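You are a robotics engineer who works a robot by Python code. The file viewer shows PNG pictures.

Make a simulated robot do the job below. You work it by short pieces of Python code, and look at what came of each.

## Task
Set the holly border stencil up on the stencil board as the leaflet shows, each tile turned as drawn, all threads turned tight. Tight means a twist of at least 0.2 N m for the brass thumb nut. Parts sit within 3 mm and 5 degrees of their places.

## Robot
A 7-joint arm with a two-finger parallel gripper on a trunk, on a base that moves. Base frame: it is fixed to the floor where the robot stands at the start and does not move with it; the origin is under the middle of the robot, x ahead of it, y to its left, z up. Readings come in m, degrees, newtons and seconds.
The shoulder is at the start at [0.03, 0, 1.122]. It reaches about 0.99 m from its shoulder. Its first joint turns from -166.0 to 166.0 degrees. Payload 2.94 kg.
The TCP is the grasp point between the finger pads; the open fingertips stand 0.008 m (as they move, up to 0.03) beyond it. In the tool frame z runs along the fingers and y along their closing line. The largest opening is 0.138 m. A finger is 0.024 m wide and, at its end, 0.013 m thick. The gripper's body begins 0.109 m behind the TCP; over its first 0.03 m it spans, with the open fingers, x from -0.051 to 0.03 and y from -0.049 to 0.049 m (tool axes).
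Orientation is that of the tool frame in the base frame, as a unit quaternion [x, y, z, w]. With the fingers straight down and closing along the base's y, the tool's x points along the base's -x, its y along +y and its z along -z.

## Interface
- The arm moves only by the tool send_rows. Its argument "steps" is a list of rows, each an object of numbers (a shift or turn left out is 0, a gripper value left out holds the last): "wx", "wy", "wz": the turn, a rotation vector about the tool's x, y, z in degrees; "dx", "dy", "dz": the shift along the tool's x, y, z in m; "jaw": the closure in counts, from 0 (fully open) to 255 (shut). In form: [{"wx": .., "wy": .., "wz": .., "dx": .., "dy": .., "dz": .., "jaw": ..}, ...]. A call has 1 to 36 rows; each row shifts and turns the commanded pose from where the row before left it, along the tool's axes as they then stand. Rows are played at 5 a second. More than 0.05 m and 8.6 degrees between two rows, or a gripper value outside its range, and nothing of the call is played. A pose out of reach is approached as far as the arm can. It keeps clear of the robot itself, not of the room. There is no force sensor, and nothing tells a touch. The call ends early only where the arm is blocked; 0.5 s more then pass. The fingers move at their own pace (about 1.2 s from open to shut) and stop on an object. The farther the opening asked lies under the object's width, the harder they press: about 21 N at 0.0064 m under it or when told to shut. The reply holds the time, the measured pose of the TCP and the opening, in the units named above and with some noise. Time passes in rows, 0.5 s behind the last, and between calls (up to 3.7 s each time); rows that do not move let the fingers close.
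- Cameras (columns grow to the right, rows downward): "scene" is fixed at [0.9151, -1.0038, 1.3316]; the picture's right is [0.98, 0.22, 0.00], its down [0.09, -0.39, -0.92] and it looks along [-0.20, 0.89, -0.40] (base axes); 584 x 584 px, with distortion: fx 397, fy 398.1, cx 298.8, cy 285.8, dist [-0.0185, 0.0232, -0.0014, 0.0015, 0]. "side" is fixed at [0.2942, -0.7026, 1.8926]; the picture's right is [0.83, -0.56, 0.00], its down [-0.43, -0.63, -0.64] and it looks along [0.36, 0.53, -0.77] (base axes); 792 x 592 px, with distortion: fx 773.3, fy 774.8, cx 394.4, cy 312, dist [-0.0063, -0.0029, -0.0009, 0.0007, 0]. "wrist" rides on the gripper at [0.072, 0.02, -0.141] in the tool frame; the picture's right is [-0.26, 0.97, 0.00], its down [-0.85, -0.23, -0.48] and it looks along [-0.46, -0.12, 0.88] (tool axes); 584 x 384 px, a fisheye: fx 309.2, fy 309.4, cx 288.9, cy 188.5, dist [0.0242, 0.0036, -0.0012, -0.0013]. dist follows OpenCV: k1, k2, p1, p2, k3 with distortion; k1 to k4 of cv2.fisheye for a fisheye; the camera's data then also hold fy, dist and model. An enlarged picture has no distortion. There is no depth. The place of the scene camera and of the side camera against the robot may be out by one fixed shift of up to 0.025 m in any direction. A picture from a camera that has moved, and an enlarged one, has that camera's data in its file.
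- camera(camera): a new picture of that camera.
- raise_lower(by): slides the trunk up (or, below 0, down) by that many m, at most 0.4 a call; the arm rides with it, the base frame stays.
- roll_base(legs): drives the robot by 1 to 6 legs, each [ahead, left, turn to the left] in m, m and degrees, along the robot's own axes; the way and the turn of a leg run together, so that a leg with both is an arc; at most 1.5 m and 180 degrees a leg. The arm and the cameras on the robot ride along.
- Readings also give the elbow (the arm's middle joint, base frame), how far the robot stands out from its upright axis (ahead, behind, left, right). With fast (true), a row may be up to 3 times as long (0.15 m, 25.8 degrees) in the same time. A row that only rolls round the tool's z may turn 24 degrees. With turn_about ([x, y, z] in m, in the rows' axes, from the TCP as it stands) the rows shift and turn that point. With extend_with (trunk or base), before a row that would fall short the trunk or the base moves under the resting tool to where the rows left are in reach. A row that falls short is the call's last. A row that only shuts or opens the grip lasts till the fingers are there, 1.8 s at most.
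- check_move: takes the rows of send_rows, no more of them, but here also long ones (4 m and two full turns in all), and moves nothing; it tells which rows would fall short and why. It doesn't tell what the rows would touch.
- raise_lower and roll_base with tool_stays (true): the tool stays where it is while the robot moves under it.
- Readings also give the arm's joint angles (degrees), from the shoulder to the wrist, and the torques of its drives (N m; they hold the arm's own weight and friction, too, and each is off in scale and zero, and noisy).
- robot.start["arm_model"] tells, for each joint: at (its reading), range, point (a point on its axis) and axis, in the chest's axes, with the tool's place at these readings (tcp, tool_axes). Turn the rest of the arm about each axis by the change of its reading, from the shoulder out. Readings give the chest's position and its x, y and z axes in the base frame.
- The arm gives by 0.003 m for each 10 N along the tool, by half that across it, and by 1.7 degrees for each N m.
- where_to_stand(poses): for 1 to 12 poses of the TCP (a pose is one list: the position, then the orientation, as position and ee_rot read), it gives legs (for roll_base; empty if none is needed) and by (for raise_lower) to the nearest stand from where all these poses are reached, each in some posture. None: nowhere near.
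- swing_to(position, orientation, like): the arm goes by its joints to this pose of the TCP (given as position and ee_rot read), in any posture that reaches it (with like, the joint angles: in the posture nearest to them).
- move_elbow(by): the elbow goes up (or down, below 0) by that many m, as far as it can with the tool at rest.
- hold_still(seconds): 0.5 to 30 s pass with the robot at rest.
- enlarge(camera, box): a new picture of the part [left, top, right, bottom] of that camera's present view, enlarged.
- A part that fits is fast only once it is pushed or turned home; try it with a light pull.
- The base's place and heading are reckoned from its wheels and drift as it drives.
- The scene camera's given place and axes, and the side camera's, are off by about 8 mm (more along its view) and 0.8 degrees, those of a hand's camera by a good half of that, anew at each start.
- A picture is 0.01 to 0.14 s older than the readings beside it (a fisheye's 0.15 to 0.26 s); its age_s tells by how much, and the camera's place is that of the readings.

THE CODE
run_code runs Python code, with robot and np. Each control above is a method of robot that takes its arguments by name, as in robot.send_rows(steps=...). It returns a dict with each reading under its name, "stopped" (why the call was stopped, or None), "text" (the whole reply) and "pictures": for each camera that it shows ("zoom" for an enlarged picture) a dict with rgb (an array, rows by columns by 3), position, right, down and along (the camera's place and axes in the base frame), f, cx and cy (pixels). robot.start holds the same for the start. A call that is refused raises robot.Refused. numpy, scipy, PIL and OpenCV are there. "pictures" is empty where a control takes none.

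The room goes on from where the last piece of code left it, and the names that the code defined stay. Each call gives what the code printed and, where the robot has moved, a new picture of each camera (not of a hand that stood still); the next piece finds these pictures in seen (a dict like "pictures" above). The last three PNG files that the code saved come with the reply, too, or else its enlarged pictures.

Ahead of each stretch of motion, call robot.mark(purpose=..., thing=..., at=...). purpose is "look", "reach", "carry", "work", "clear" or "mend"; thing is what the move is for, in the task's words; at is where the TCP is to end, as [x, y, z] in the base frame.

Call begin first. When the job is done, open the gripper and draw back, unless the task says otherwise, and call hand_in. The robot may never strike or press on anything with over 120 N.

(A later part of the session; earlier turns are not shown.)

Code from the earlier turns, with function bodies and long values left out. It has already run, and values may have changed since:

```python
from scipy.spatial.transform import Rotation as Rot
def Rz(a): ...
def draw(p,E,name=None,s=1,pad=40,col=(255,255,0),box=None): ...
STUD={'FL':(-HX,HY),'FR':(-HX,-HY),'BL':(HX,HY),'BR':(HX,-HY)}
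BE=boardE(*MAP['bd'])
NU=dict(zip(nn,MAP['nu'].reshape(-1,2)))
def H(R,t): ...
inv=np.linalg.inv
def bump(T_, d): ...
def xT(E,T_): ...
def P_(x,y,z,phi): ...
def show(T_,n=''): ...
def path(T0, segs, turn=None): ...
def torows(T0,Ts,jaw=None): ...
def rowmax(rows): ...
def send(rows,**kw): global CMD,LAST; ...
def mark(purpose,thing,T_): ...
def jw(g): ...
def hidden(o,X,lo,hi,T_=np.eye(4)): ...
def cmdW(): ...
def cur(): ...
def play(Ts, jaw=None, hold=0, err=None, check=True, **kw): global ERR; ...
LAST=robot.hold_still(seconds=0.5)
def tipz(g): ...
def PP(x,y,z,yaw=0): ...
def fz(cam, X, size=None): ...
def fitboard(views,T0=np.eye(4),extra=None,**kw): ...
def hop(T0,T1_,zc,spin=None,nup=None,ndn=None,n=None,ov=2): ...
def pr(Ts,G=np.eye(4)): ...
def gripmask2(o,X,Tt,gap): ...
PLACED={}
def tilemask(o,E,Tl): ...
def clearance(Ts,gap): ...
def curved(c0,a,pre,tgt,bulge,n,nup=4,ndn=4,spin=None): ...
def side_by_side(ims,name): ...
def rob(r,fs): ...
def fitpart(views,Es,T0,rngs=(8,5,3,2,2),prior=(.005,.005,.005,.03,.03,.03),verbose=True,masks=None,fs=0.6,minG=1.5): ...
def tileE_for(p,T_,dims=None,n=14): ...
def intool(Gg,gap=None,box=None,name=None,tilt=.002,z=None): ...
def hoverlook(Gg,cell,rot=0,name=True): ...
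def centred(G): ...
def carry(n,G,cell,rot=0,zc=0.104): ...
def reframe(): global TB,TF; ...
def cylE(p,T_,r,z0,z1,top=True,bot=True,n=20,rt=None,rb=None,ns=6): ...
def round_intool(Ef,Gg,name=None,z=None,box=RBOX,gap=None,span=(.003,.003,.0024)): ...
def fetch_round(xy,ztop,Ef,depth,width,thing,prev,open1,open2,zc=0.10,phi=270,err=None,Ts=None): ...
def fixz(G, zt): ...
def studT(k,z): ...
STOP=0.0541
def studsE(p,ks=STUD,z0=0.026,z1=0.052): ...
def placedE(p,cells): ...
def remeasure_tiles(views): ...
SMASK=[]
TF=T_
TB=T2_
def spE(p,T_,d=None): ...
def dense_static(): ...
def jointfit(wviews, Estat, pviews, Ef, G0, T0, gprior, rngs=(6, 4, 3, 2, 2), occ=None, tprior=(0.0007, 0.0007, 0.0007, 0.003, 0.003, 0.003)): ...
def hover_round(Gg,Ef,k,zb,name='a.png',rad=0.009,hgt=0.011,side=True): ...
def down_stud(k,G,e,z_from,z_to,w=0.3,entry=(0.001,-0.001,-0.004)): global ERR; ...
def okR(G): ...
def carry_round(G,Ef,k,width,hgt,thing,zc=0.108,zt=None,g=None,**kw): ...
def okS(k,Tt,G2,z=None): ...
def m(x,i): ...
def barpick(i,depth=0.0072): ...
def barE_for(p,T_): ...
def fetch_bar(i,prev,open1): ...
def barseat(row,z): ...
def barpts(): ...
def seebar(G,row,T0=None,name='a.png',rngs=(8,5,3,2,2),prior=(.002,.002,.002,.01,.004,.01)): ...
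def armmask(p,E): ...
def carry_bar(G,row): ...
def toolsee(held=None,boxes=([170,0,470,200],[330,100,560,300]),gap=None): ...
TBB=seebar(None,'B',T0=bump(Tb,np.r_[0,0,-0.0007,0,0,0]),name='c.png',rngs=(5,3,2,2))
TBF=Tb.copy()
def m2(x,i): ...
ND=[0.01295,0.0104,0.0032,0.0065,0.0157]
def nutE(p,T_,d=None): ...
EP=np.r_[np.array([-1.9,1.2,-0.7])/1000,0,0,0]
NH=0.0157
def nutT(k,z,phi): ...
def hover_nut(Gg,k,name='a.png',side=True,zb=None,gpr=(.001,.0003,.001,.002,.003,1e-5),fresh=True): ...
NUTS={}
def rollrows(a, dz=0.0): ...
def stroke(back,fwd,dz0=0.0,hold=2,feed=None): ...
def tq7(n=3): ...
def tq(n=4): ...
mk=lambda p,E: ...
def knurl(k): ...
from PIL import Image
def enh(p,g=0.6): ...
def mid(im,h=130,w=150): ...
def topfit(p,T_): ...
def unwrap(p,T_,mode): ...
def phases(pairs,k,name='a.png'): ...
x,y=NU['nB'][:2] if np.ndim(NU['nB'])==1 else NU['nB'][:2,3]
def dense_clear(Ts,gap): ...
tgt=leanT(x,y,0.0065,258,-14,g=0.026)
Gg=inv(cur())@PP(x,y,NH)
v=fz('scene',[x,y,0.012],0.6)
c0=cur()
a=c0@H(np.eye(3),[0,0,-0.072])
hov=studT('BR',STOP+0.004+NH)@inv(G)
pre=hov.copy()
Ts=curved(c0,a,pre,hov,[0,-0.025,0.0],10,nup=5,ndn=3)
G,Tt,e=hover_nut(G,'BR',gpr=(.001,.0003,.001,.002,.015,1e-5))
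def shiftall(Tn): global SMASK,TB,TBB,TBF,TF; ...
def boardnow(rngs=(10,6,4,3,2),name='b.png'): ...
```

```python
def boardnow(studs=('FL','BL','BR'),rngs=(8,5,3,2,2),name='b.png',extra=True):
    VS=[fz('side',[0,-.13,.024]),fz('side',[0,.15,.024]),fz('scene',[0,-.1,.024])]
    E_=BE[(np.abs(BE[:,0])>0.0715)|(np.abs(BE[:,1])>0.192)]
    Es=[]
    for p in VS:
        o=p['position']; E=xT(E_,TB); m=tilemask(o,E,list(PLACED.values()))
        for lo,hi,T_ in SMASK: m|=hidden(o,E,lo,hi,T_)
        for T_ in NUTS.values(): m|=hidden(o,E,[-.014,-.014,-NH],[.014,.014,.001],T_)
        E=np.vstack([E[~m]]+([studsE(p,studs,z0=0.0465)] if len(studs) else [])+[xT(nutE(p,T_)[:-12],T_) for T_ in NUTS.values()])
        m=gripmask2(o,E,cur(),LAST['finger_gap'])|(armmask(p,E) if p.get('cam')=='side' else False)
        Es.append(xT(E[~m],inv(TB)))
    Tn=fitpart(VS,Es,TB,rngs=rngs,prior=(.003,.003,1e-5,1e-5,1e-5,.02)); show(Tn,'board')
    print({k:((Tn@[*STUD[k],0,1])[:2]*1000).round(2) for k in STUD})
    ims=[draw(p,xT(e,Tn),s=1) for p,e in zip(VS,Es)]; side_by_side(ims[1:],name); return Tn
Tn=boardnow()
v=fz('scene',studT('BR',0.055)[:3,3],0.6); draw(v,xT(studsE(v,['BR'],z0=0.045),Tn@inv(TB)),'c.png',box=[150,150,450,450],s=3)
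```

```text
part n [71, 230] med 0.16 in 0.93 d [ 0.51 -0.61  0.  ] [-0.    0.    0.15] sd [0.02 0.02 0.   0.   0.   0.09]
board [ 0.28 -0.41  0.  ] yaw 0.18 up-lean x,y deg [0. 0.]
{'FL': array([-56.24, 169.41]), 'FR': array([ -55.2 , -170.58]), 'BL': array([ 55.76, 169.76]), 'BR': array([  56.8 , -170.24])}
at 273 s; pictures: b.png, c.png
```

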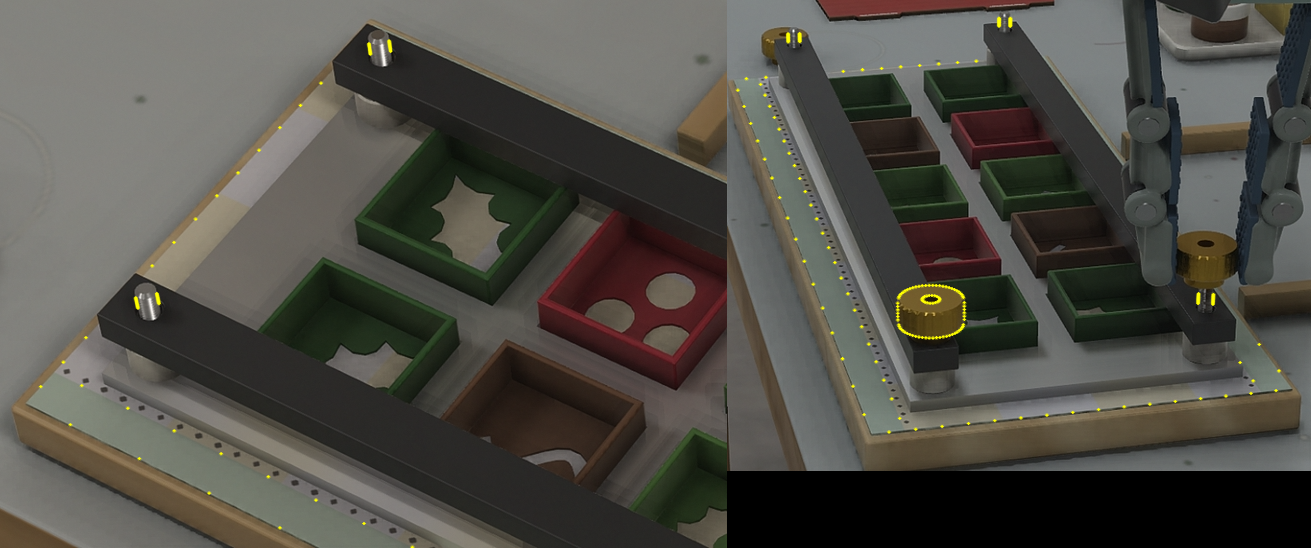

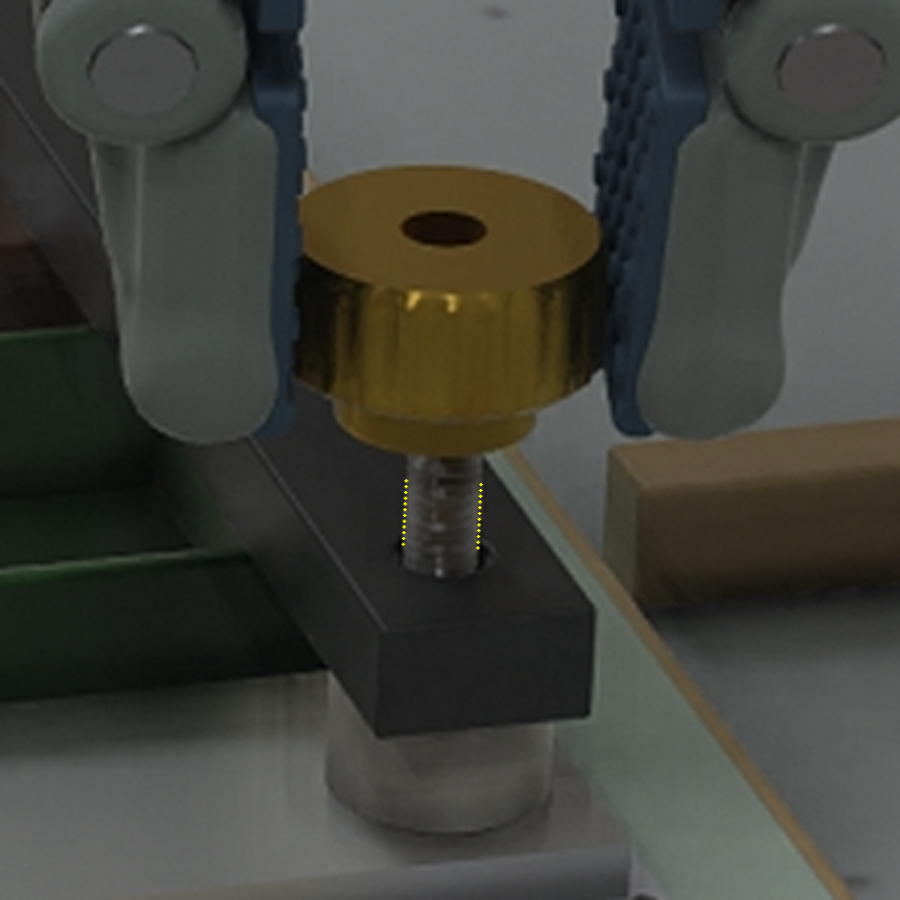

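```python
shiftall(Tn); ND[3]=0.0078
G,Tt,e=hover_nut(G,'BR',gpr=(.001,.0003,.001,.002,.015,1e-5),side=False); show(Tt@G,'nut W')
```

```text
part n [68] med 0.73 in 0.66 d [-0.19 -0.16  0.19] [0.02 0.09 0.  ] sd [0.05 0.02 0.11 0.77 0.77 0.  ]
 joint n [218, 151, 67, 85] med [0.08, 0.16, 0.67, 0.45] tool d [-0.26 -1.43  0.31] [ 0.05 -0.05 -0.1 ] G d [ 0.01  0.03 -0.11] [0.   0.49 0.  ]
 seen-cmd [-2.76  0.57 -0.59] [ 0.05 -0.05 -0.1 ]
 nut foot - stud top [-1.63 -2.14  4.56] nut top z 74.35
 in tool [-2.22  0.31 21.36] yaw -101.58 up-lean x,y deg [15.23 -0.01]
nut W [  55.23 -172.01   74.35] yaw -0.11 up-lean x,y deg [0.24 1.34]
at 273 s; pictures: a.png
```

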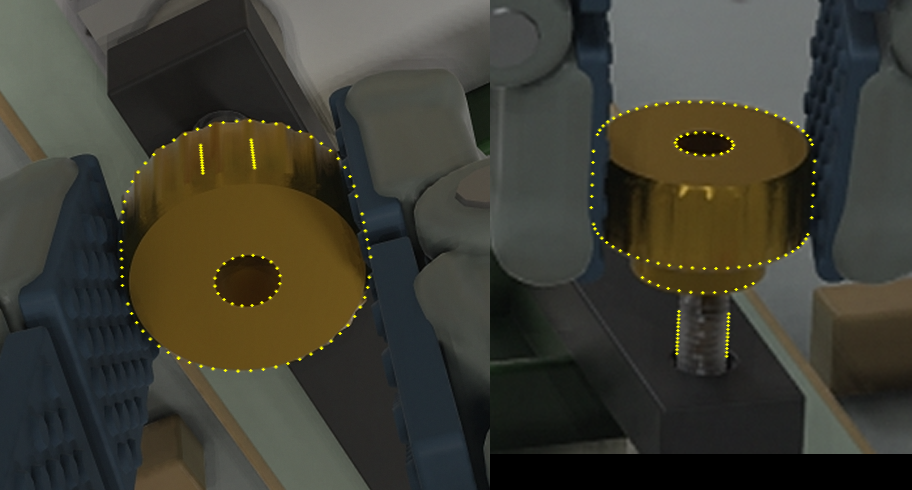

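```python
Gr=G.copy(); dR=Rot.from_matrix(Gg[:3,:3].T@G[:3,:3]).as_rotvec(); G[:3,:3]=Gg[:3,:3]@Rot.from_rotvec(dR*0.4).as_matrix(); G[:3,3]=Gr[:3,3]+[0.0001,-0.0001,0]; show(G)
ZT=0.06485
ERR=np.array([-0.00265,0.0011,-0.00075,0,0,0])
Ts=[studT('BR',z)@inv(G) for z in (0.0730,0.0712,0.0685,0.0655,ZT-0.0012)]
r=play(Ts,hold=2)
G2,Tt,e=hover_nut(G,'BR',gpr=(.001,.0003,.001,.002,.015,1e-5),side=False); show(Tt@G2,'nut W')
```

```text
[-2.12  0.21 21.36] yaw -101.63 up-lean x,y deg [14.41 -0.  ]
t 274.0 rows 7 stopped None gap 0.0254 read-cmd mm [-1.7 -1.2  1.6] q [47.9, 31.1, 50.4, 115.8, -13.8, 41.4, -70.1] tq [0.27, -12.73, 3.28, -6.39, 0.14, -0.35, 0.01] trunk [-0.343, 0.111]
 part n [64] med 0.73 in 0.61 d [-0.69 -0.11  1.34] [-0.03  0.06  0.  ] sd [0.04 0.02 0.1  0.78 0.78 0.  ]
 joint n [215, 156, 71, 83] med [0.12, 0.18, 0.76, 0.42] tool d [ 0.03 -0.07  1.13] [ 0.12 -0.02 -0.04] G d [-0.14 -0.13 -0.04] [-0.    1.12  0.  ]
 seen-cmd [-2.62  1.03  0.38] [ 0.12 -0.02 -0.04]
 nut foot - stud top [-0.1  -0.17 -4.93] nut top z 64.87
 in tool [-2.24  0.32 21.31] yaw -101.57 up-lean x,y deg [15.49 -0.  ]
nut W [  56.75 -170.14   64.87] yaw -0.04 up-lean x,y deg [0.21 0.98]
at 274 s; pictures: scene, wrist, side, a.png
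```

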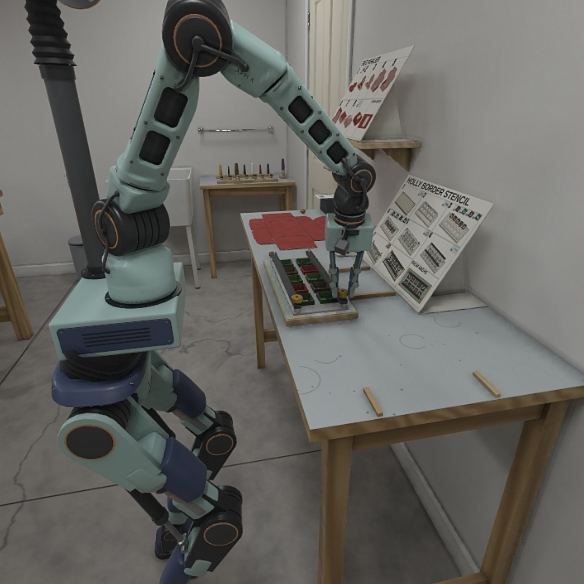

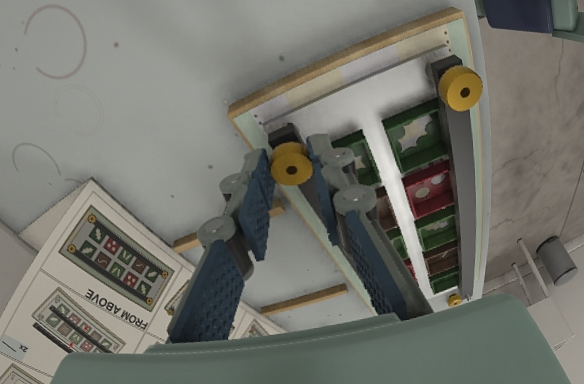

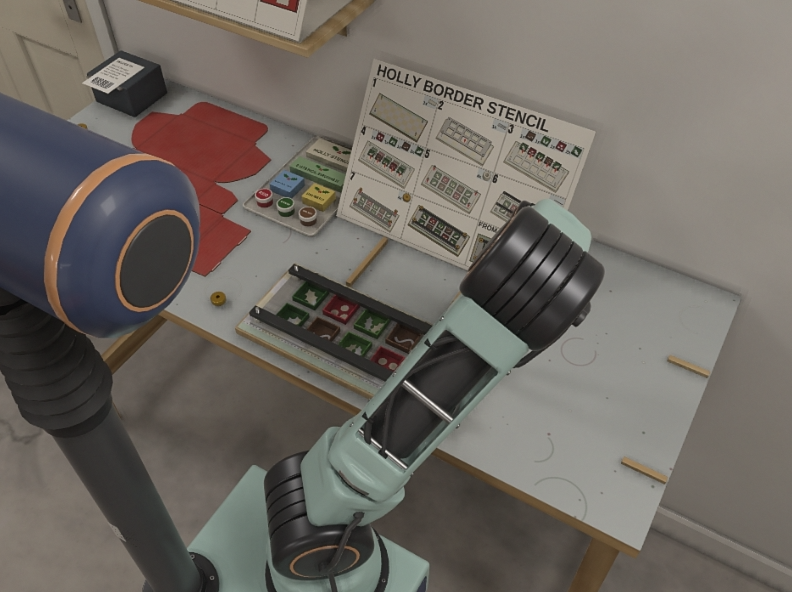

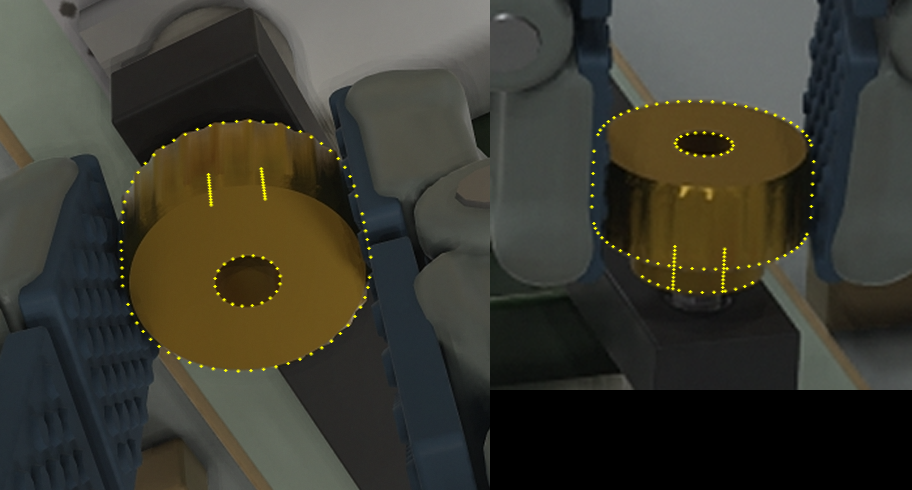

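```python
def spinT(k,z,a): return studT(k,z)@H(Rz(-np.radians(a)),[0,0,0])
ang=np.cumsum([4,8.3,8.3,8.3,8.3,8.3,8.3,6.2]); Ts=[spinT('BR',ZT-0.0012,a_)@inv(G) for a_ in ang]
mark('work','brass thumb nut',Ts[-1]); r=play(Ts); TURN=60
# open, come upright about the nut's head while rolling back
c0=cur(); ph0=258-60; zn=ZT-0.0002
up=P_(*studT('BR',0)[:2,3],zn+0.0187,ph0+30); piv=H(np.eye(3),[0,0,0.024])
Ts=[T_@inv(piv) for T_ in path(c0@piv,[(up@piv,6,0,30)])]; E0=np.array([-0.0026,0.0014,-0.0007,0,0,0])
Cs=[bump(T_,-(ERR+(E0-ERR)*(i+1)/len(Ts))) for i,T_ in enumerate(Ts)]
rows=[{'jaw':jw(0.036)}]+torows(cmdW(),Cs)+[{'wz':-22.6}]*5+[{'wz':-8}]+[{'jaw':255}]+rollrows(304,0.0011)
print(len(rows),rowmax(rows[1:7])); c_=robot.check_move(steps=rows)['text']; print(c_); assert c_.startswith('every')
r=send(rows); ERR=E0.copy(); TURN+=304; show(cur(),'cur')
G=H(inv(P_(0,0,0,270))[:3,:3],[0,0,0.0185]); robot.hold_still(seconds=0.5)
G2,Tt,e=hover_nut(G,'BR',side=False)
```

```text
t 276.0 rows 8 stopped None gap 0.0254 read-cmd mm [-1.5  0.5  1.5] q [25.4, 16.5, 28.1, 127.5, -8.7, 23.8, -9.7] tq [1.82, -11.41, -0.08, -6.28, -0.11, -0.47, -0.01] trunk [-0.343, 0.111]
28 (np.float64(0.0019047906176661766), np.float64(8.335957622739658))
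every row is in reach
t 282.8 rows 28 stopped None gap 0.0254 read-cmd mm [-1.3  0.2  1.5] q [-10.1, 23.2, -8.6, 113.0, 4.9, 44.0, 134.0] tq [2.12, -15.54, -1.99, -6.48, -0.65, 0.05, 0.05] trunk [-0.343, 0.111]
cur [  56.8  -170.24   82.25] yaw 45.00 up-lean x,y deg [-0. -0.]
 part n [55] med 0.61 in 0.67 d [-0.32 -0.39  1.09] [ 0.    0.01 -0.  ] sd [0.04 0.02 0.09 0.78 0.8  0.  ]
 joint n [164, 138, 56, 73] med [0.19, 0.19, 0.7, 0.45] tool d [-0.6  -0.13  0.28] [-0.01 -0.07 -0.18] G d [-0.15 -0.14  0.44] [0.   0.02 0.  ]
 seen-cmd [-3.2   1.27 -0.42] [-0.01 -0.07 -0.18]
 nut foot - stud top [ 0.02  0.29 -6.21] nut top z 63.59
 in tool [ 0.71  0.1  18.94] yaw -90.00 up-lean x,y deg [ 0.02 -0.  ]
at 283 s; pictures: scene, wrist, side, a.png
```

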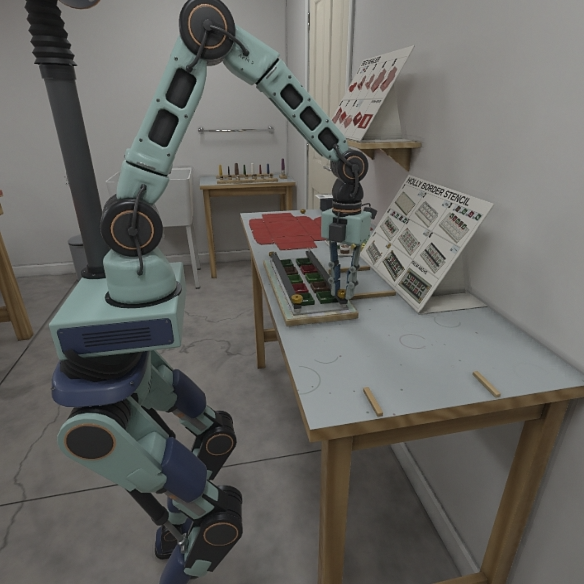

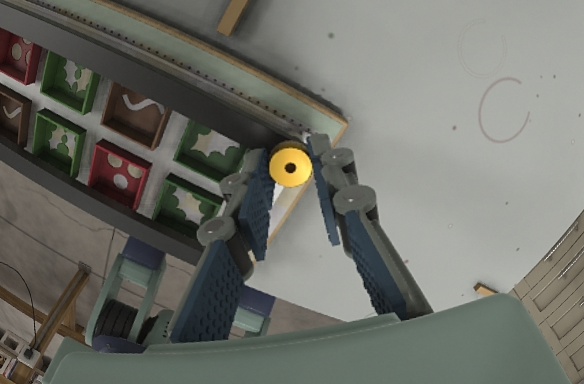

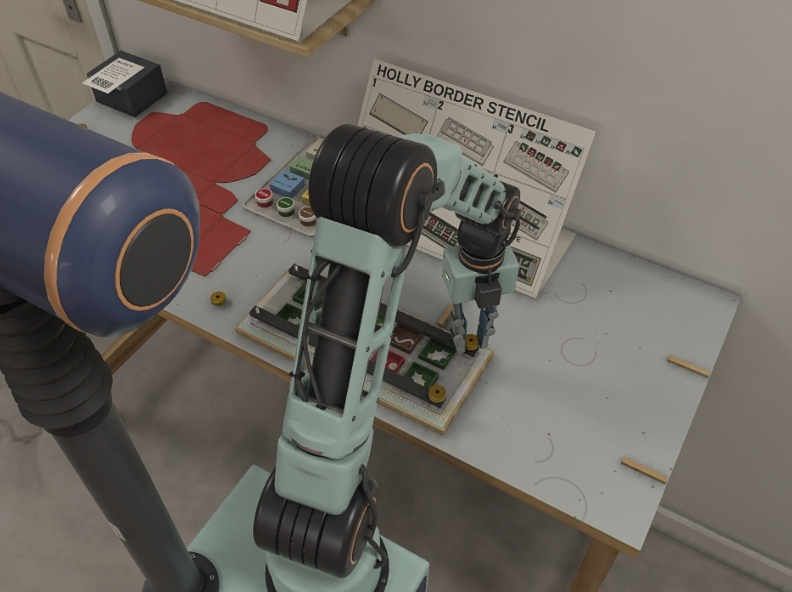

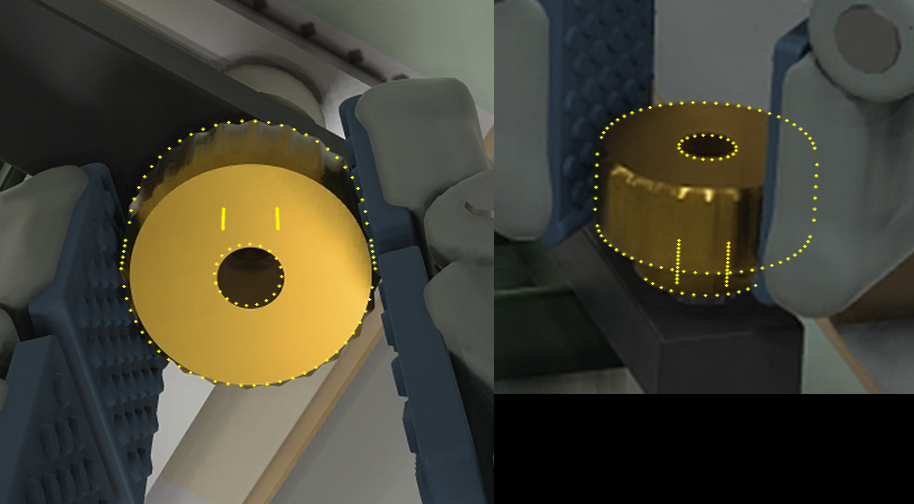

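```python
for i in range(3):
    r=stroke(304,304,hold=0); TURN+=304
    assert r['stopped'] is None and abs(r['joint torques'][6])<0.16
robot.hold_still(seconds=0.5); print(TURN)
G2,Tt,e=hover_nut(G,'BR',side=True)
```

```text
t 290.8 rows 30 stopped None gap 0.0254 read-cmd mm [-1.8  0.6  1.1] q [-10.5, 23.1, -9.1, 113.3, 5.3, 43.6, 133.7] tq [0.26, -15.43, -1.26, -7.17, -0.26, -0.17, -0.01] trunk [-0.343, 0.111]
  allow [90.0, -360.0]
t 298.4 rows 30 stopped None gap 0.0254 read-cmd mm [-1.4  0.3  0.2] q [-10.7, 23.3, -9.2, 113.3, 5.3, 43.5, 133.6] tq [0.67, -16.45, -1.07, -8.33, -0.23, -0.11, -0.04] trunk [-0.343, 0.111]
  allow [90.0, -360.0]
t 305.6 rows 30 stopped None gap 0.0254 read-cmd mm [-0.9  0.6  1.5] q [-10.6, 23.3, -9.2, 113.1, 5.6, 43.8, 133.6] tq [1.21, -16.35, -2.18, -7.67, -0.54, 0.23, 0.05] trunk [-0.343, 0.111]
  allow [90.0, -360.0]
1276
 part n [58] med 0.55 in 0.64 d [-0.23 -0.4   1.15] [-0.01  0.    0.  ] sd [0.04 0.02 0.09 0.78 0.8  0.  ]
 joint n [163, 137, 60, 74, 58] med [0.18, 0.2, 0.68, 0.31, 0.67] tool d [-0.2   0.07  0.64] [ 0.18 -0.11 -0.29] G d [-0.33 -0.08  0.75] [0.01 0.01 0.  ]
 seen-cmd [-2.8   1.47 -0.06] [ 0.18 -0.11 -0.29]
 nut foot - stud top [ 0.01  0.12 -8.69] nut top z 61.11
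 in tool [ 0.05  0.15 19.25] yaw -90.00 up-lean x,y deg [ 0.01 -0.01]
at 306 s; pictures: scene, wrist, side, a.png
```

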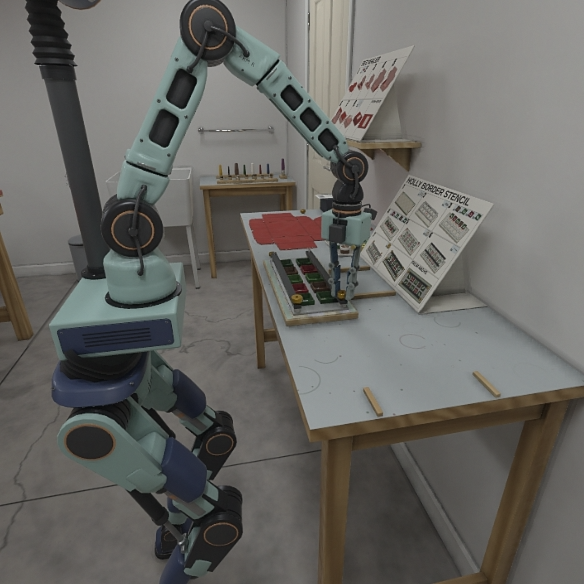

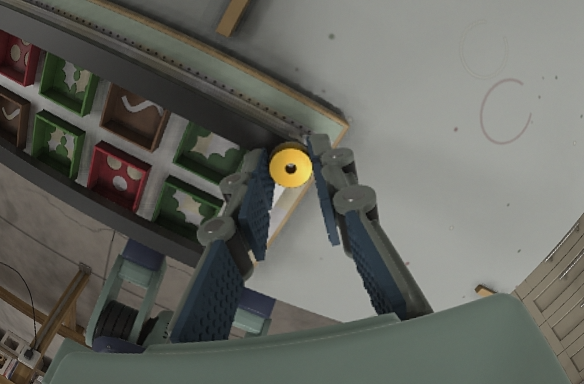

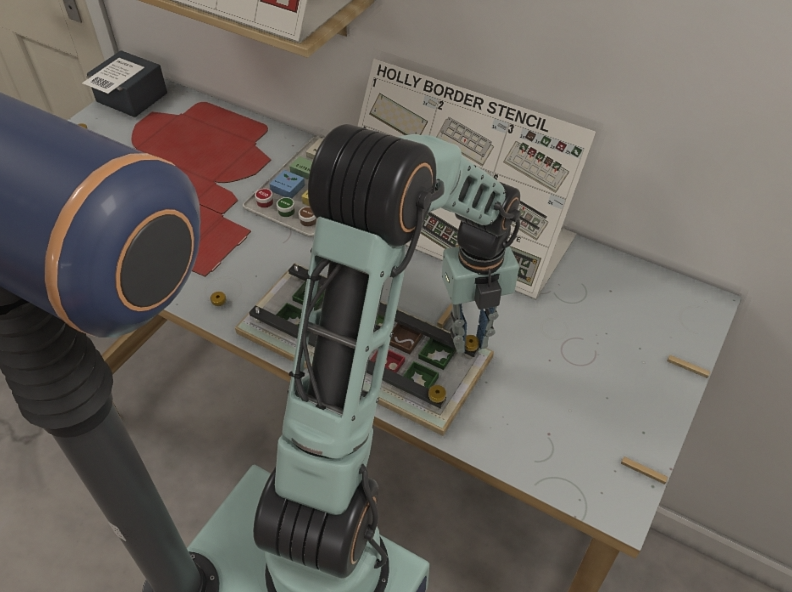

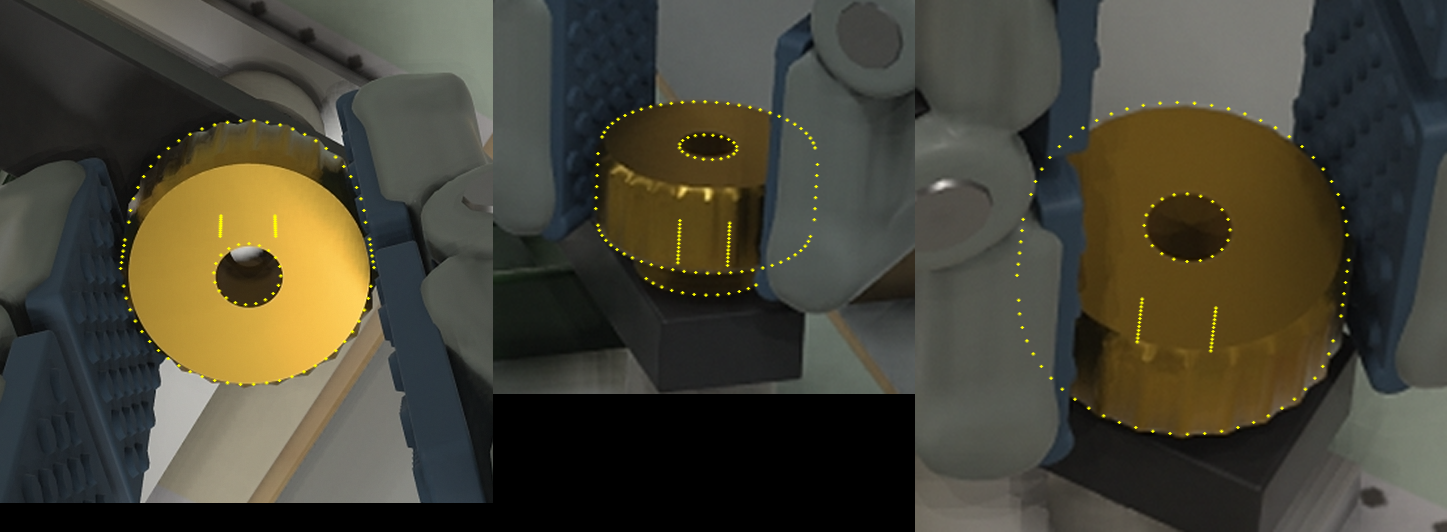

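```python
rows=[{'jaw':jw(0.035)}]+rollrows(-304,0.0004)+[{'jaw':255}]+[{'wz':8.4,'dz':0.0004}]+[{'wz':23.5}]*6+[{'wz':w} for w in(16,12,10,10,10,10,9,8.6)]
print(len(rows),sum(q.get('wz',0) for q in rows)+304); c_=robot.check_move(steps=rows)['text']; assert c_.startswith('every'),c_
r=send(rows); TURN+=235; robot.hold_still(seconds=0.5)
a0,b0=knurl('BR')
r=send([{'wz':11}]); r=send([{'wz':11}]); TURN+=22; robot.hold_still(seconds=0.5)
a1,b1=knurl('BR'); print(TURN)
phases([(a0,b0),(a1,b1)],'BR')
Image.fromarray(np.hstack([mid(enh(b0)),mid(enh(b1))])).save('b.png')
```

```text
31 234.99999999999997
t 314.1 rows 31 stopped None gap 0.0252 read-cmd mm [-1.4 -0.5  1.6] q [2.0, 23.3, 5.8, 113.2, -3.3, 43.4, 71.9] tq [-0.45, -13.96, 0.03, -5.49, -0.02, 0.5, -0.06] trunk [-0.343, 0.111]
t 315.3 rows 1 stopped None gap 0.026 read-cmd mm [-2.3 -0.1  1.5] q [-0.3, 23.2, 3.3, 113.3, -2.0, 43.2, 81.4] tq [0.82, -14.12, -0.77, -6.06, 0.04, 0.04, 0.19] trunk [-0.343, 0.111]
t 315.9 rows 1 stopped None gap 0.026 read-cmd mm [-2.1 -0.4  1.1] q [-2.4, 23.2, 0.7, 113.4, -0.4, 43.1, 91.4] tq [0.39, -15.62, -0.51, -6.5, 0.12, 0.2, 0.06] trunk [-0.343, 0.111]
1533
 part n [68] med 1.29 in 0.35 d [1.44 0.43 0.  ] [-0.  0. -0.] sd [0.01 0.01 0.   0.   0.   0.  ]
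 [ 1.44  0.43 18.  ] yaw -90.00 up-lean x,y deg [0. 0.]
 part n [68] med 0.97 in 0.56 d [0.26 0.39 0.  ] [-0.  0.  0.] sd [0.01 0.01 0.   0.   0.   0.  ]
 [ 0.26  0.39 18.  ] yaw -90.00 up-lean x,y deg [0. 0.]
 part n [69] med 0.57 in 0.72 d [-0.25 -0.12  0.  ] [ 0.  0. -0.] sd [0.05 0.09 0.04 0.   0.   0.  ]
 part n [83] med 0.38 in 0.83 d [-0.27 -0.15  0.  ] [ 0.  0. -0.] sd [0.04 0.09 0.04 0.   0.   0.  ]
at 316 s; pictures: scene, wrist, side, a.png, b.png
```

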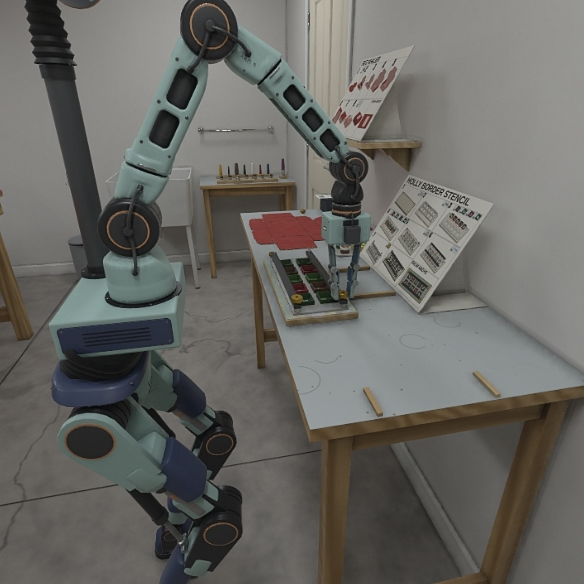

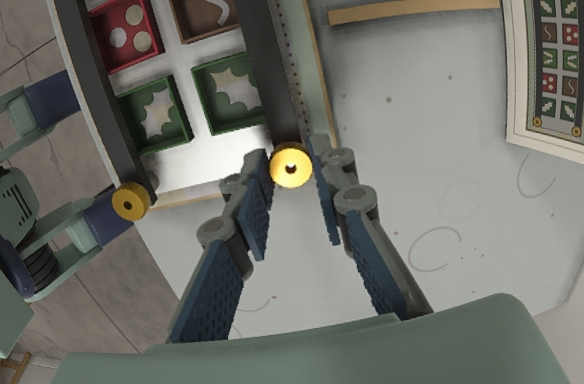

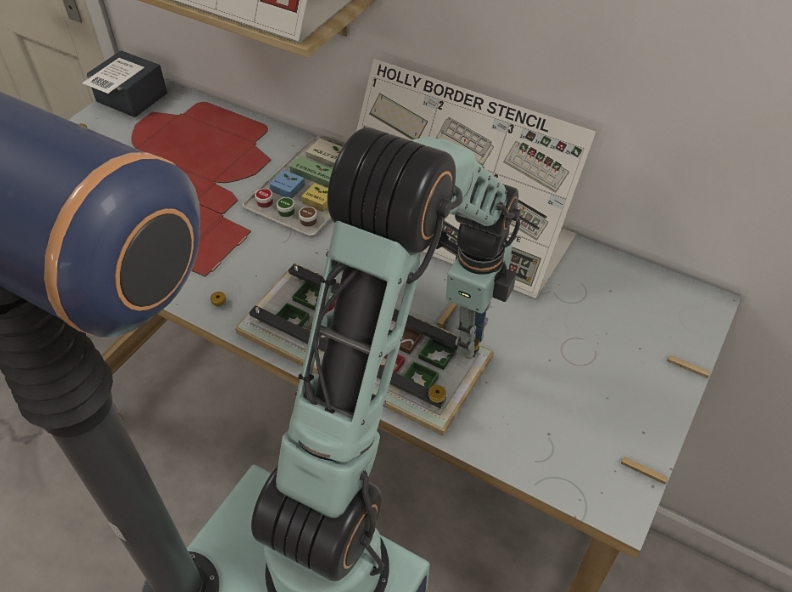

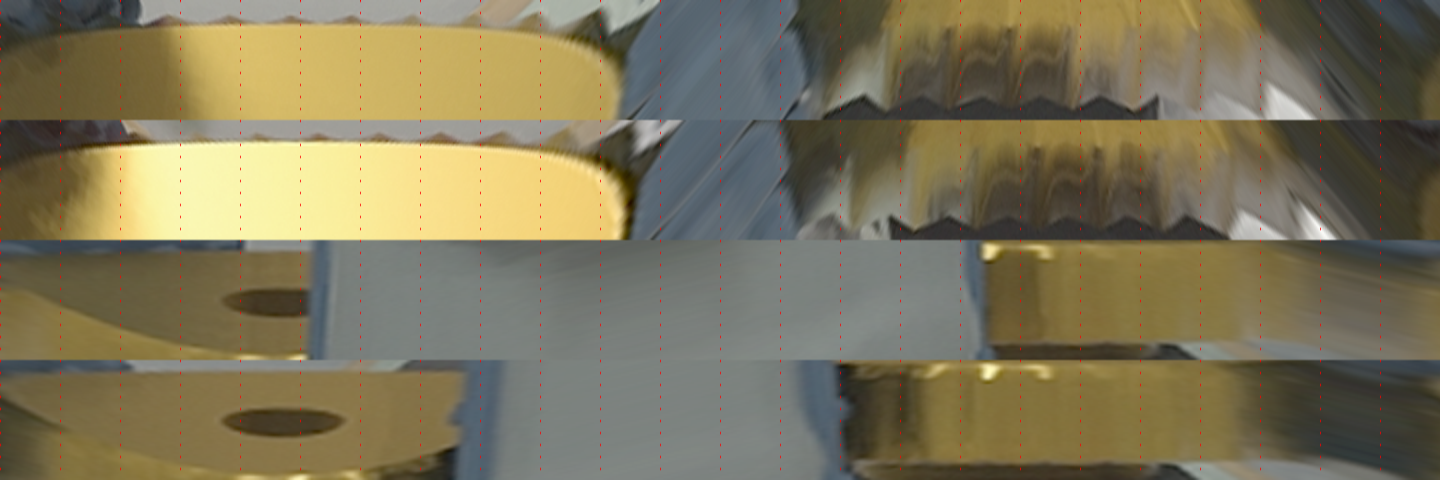

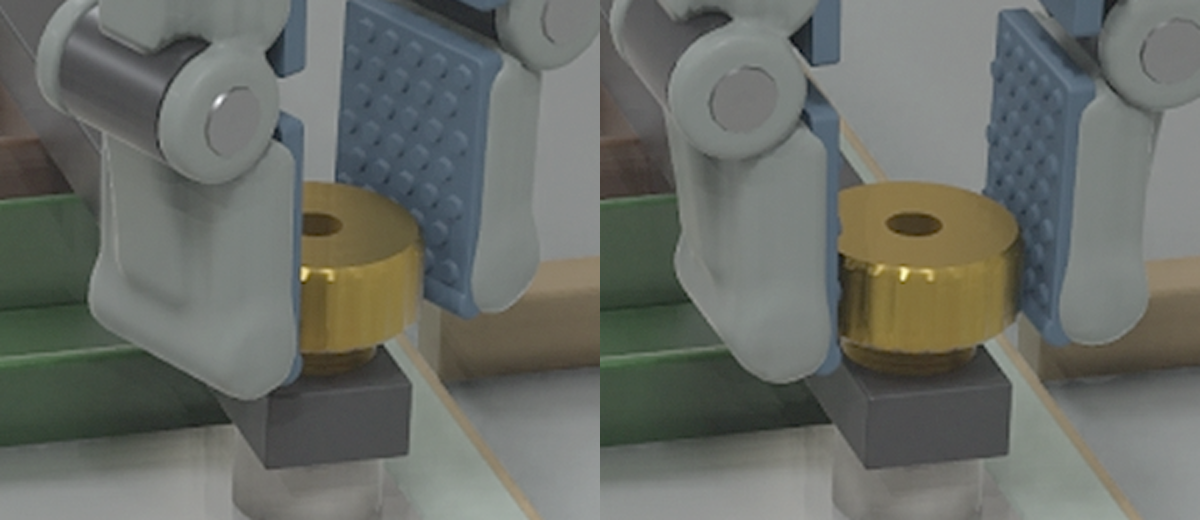

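```python
NUTS['BR']=studT('BR',0.0608); show(cur(),'cur')
x,y=NU['nL']; tgt=P_(x,y,NH-0.011+tipz(0.026),305)
c0=cur(); Ts=hop(c0,tgt,0.112,spin=213,nup=4,ndn=5,n=28); print(len(Ts))
G=fetch_round((x,y),NH,nutE,0.011,0.026,'brass thumb nut','brass thumb nut',0.038,0.038,phi=305,Ts=Ts,err=np.array([-0.0025,0.0016,-0.001,0,0,0]))
Tn=boardnow(studs=('FL','BL'))
```

```text
cur [  56.8  -170.24   78.92] yaw 92.00 up-lean x,y deg [-0. -0.]
33
57 -170 83 | 57 -170 95 | 56 -166 108 | 53 -153 112 | 49 -136 112 | 45 -120 112 | 41 -103 112 | 37 -86 112 | 33 -69 112 | 29 -52 112 | 25 -35 112 | 21 -18 112 | 17 -1 112 | 13 15 112 | 9 32 112 | 5 49 112 | 1 66 112 | -3 83 112 | -7 100 112 | -11 117 112 | -15 134 112 | -19 150 112 | -23 167 112 | -27 184 112 | -31 201 112 | -35 218 112 | -39 235 112 | -43 252 112 | -46 264 106 | -47 269 86 | -47 269 60 | -47 269 41 | -47 269 35
 clearance leaflet, wall, shelf mm [158. 321. 187.]
t 317.0 rows 1 stopped None gap 0.0379 read-cmd mm [-2.2 -0.5  1. ] q [-2.4, 23.2, 0.7, 113.4, -0.3, 43.1, 91.5] tq [0.17, -15.2, -0.1, -7.27, 0.04, -0.11, 0.03] trunk [-0.343, 0.111]
t 324.1 rows 35 stopped None gap 0.0379 read-cmd mm [-0.6 -0.1 -0.7] q [-26.5, 53.0, 43.9, 83.9, -40.1, 59.5, -45.0] tq [0.92, -20.91, 4.8, -6.59, 0.0, -0.12, 0.0] trunk [-0.343, 0.111]
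 part n [68] med 0.8 in 0.63 d [ 0.21  0.02 -0.08] [ 0.02  0.04 -0.  ] sd [0.04 0.01 0.08 0.76 0.78 0.  ]
in tool [-0.39  0.62 18.44] yaw -55.00 up-lean x,y deg [ 0.04 -0.02]
wanted [-0.    0.   18.82] yaw -55.00 up-lean x,y deg [ 0. -0.]
 part n [180, 38, 294] med 0.26 in 0.89 d [-0.11 -0.13  0.  ] [-0.   -0.   -0.06] sd [0.01 0.01 0.   0.   0.   0.08]
board [ 0.16 -0.55  0.  ] yaw 0.11 up-lean x,y deg [-0.  0.]
{'FL': array([-56.17, 169.34]), 'FR': array([ -55.5 , -170.66]), 'BL': array([ 55.83, 169.57]), 'BR': array([  56.5 , -170.43])}
at 324 s; pictures: scene, wrist, side, a.png, b.png
```

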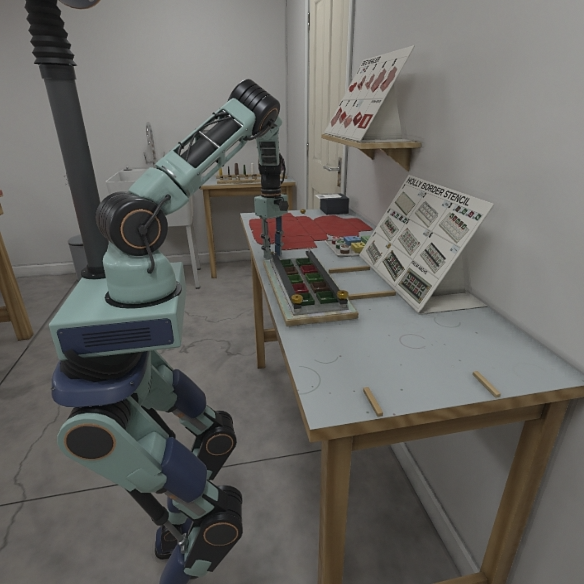

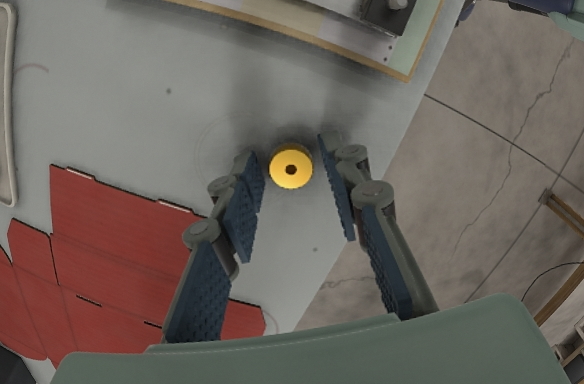

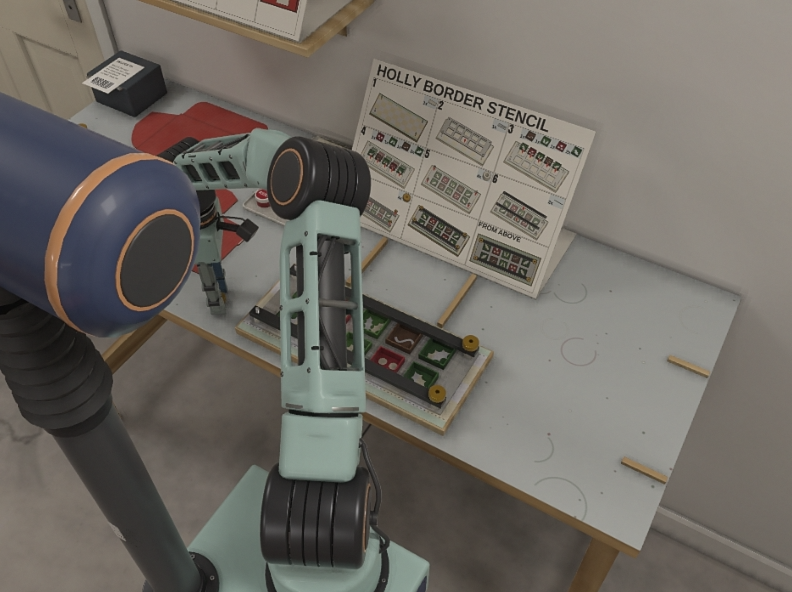

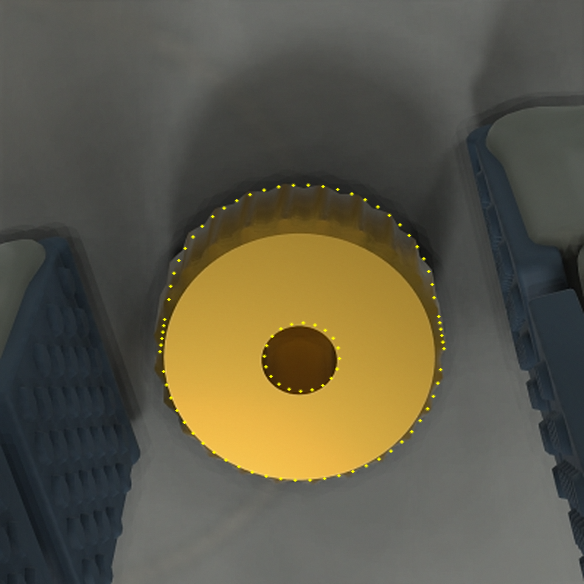

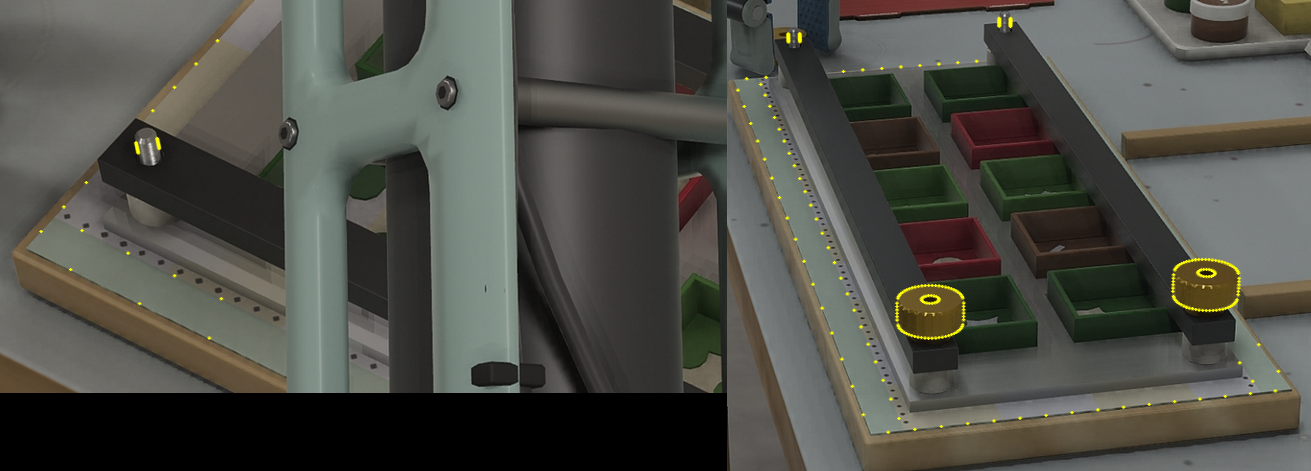

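```python
shiftall(Tn)
G=fixz(G,0.0186); G[1,3]=0.0001; G[:3,:3]=inv(P_(0,0,0,270))[:3,:3]; show(G)
PH=38; hov=nutT('FL',STOP+0.004+NH,PH)@inv(G); c0=cur()
a=c0.copy(); a[2,3]=0.104; b=hov.copy(); b[2,3]=0.104
Ts=path(c0,[(a,5,0),(b,13,3,93),(hov,3,2)]); pr(Ts); print([round(T_[2,3]*1000-34.3) for T_ in Ts])
E0=np.array([-0.0025,0.0017,-0.0012,0,0,0])
send([{'jaw':255}]); mark('carry','brass thumb nut',hov); play(Ts,hold=2,err=E0)
G2,Tt,e=hover_nut(G,'FL')
```

```text
[-0.46  0.1  18.6 ] yaw -90.00 up-lean x,y deg [0. 0.]
-47 269 40 | -47 269 58 | -47 266 81 | -48 260 98 | -48 251 104 | -49 242 104 | -50 233 104 | -51 224 104 | -52 215 104 | -53 206 104 | -53 197 104 | -54 188 104 | -55 179 104 | -56 172 101 | -56 170 95 | -56 170 92
[6, 23, 47, 64, 70, 70, 70, 70, 70, 70, 70, 70, 70, 67, 61, 58]
t 324.9 rows 1 stopped None gap 0.0258 read-cmd mm [-0.6 -0.1 -0.7] q [-26.4, 53.0, 43.9, 84.0, -40.1, 59.4, -45.0] tq [0.37, -20.16, 4.77, -7.03, 0.01, 0.0, -0.04] trunk [-0.343, 0.111]
t 328.6 rows 18 stopped None gap 0.0258 read-cmd mm [-1.6 -0.4 -0. ] q [-1.1, 49.6, 68.6, 102.3, -51.2, 66.0, -130.9] tq [0.41, -16.88, 6.37, -6.29, 0.01, -0.05, -0.01] trunk [-0.343, 0.111]
 part n [63] med 0.59 in 0.71 d [ 0.46 -0.25 -1.1 ] [-0.01  0.05  0.  ] sd [0.05 0.02 0.1  0.78 0.77 0.  ]
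 joint n [213, 115, 62, 55, 74] med [0.16, 0.14, 0.46, 0.45, 0.78] tool d [-1.08 -0.8  -0.63] [-0.16  0.08 -0.14] G d [ 0.08 -0.02 -0.22] [ 0.   -0.02  0.  ]
 seen-cmd [-3.58  0.9  -1.83] [-0.16  0.08 -0.14]
 nut foot - stud top [-1.44 -1.26  3.59] nut top z 73.39
 in tool [-0.92  0.2  18.38] yaw -90.00 up-lean x,y deg [-0.02 -0.  ]
at 329 s; pictures: scene, wrist, side, a.png
```

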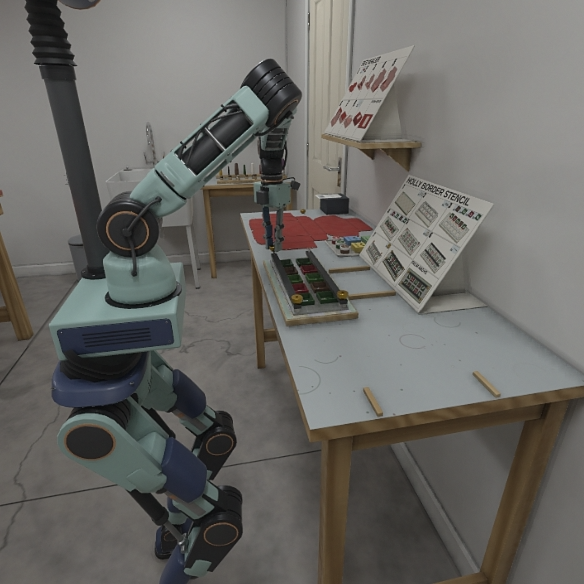

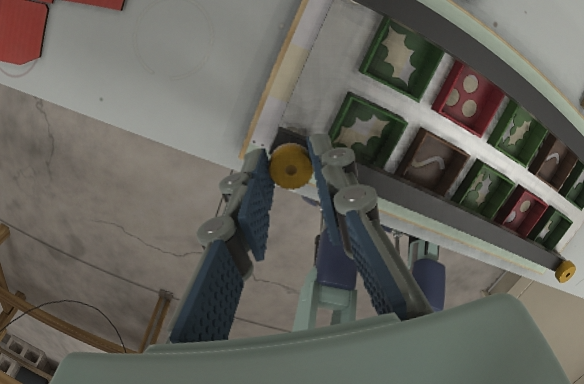

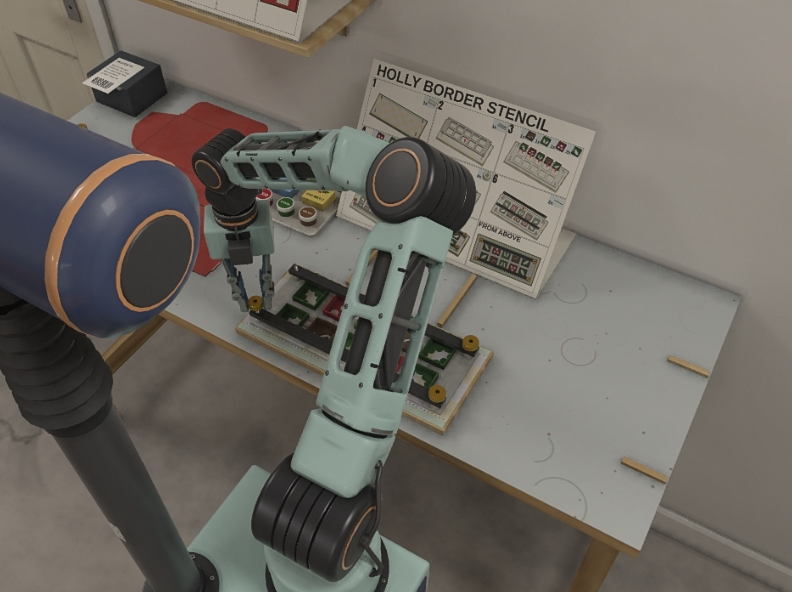

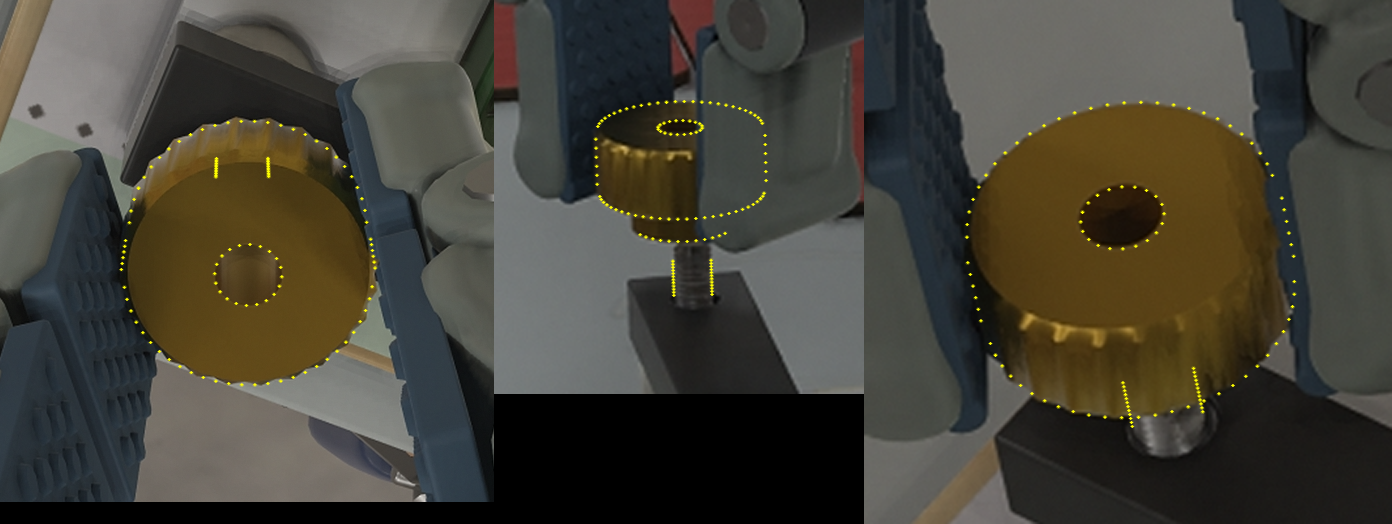

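```python
G=G2.copy(); G[1,3]=0.0001; G[:3,:3]=inv(P_(0,0,0,270))[:3,:3]
ERR=np.array([-0.00315,0.0012,-0.0016,0,0,0])
Ts=[nutT('FL',z,PH)@inv(G) for z in (0.0726,0.0710,0.0685,0.0655,ZT-0.0012)]
r=play(Ts,hold=2)
G2,Tt,e=hover_nut(G,'FL')
try: print(robot.check_move(steps=[{'wz':23.5}]*12,turn_about=[float(G[0,3]),0,0])['text'])
except Exception as ex: print('ERR',ex)
```

```text
t 330.1 rows 7 stopped None gap 0.0258 read-cmd mm [-1.9 -0.4  0.6] q [-1.6, 50.4, 67.7, 102.3, -52.0, 65.2, -130.6] tq [0.64, -16.13, 5.7, -5.48, -0.16, 0.01, 0.01] trunk [-0.343, 0.111]
 part n [63] med 0.49 in 0.7 d [ 0.38 -0.17 -0.96] [-0.01  0.04  0.  ] sd [0.05 0.02 0.1  0.77 0.77 0.  ]
 joint n [198, 106, 61, 55, 71] med [0.19, 0.19, 0.46, 0.55, 0.75] tool d [-0.13  0.1   0.83] [-0.17 -0.04 -0.16] G d [ 0.08 -0.01 -0.19] [ 0.01 -0.01  0.  ]
 seen-cmd [-3.28  1.3  -0.77] [-0.17 -0.04 -0.16]
 nut foot - stud top [ 0.12 -0.08 -5.13] nut top z 64.67
 in tool [-0.79  0.3  18.19] yaw -90.00 up-lean x,y deg [-0.01 -0.01]
every row is in reach
at 330 s; pictures: scene, wrist, side, a.png
```

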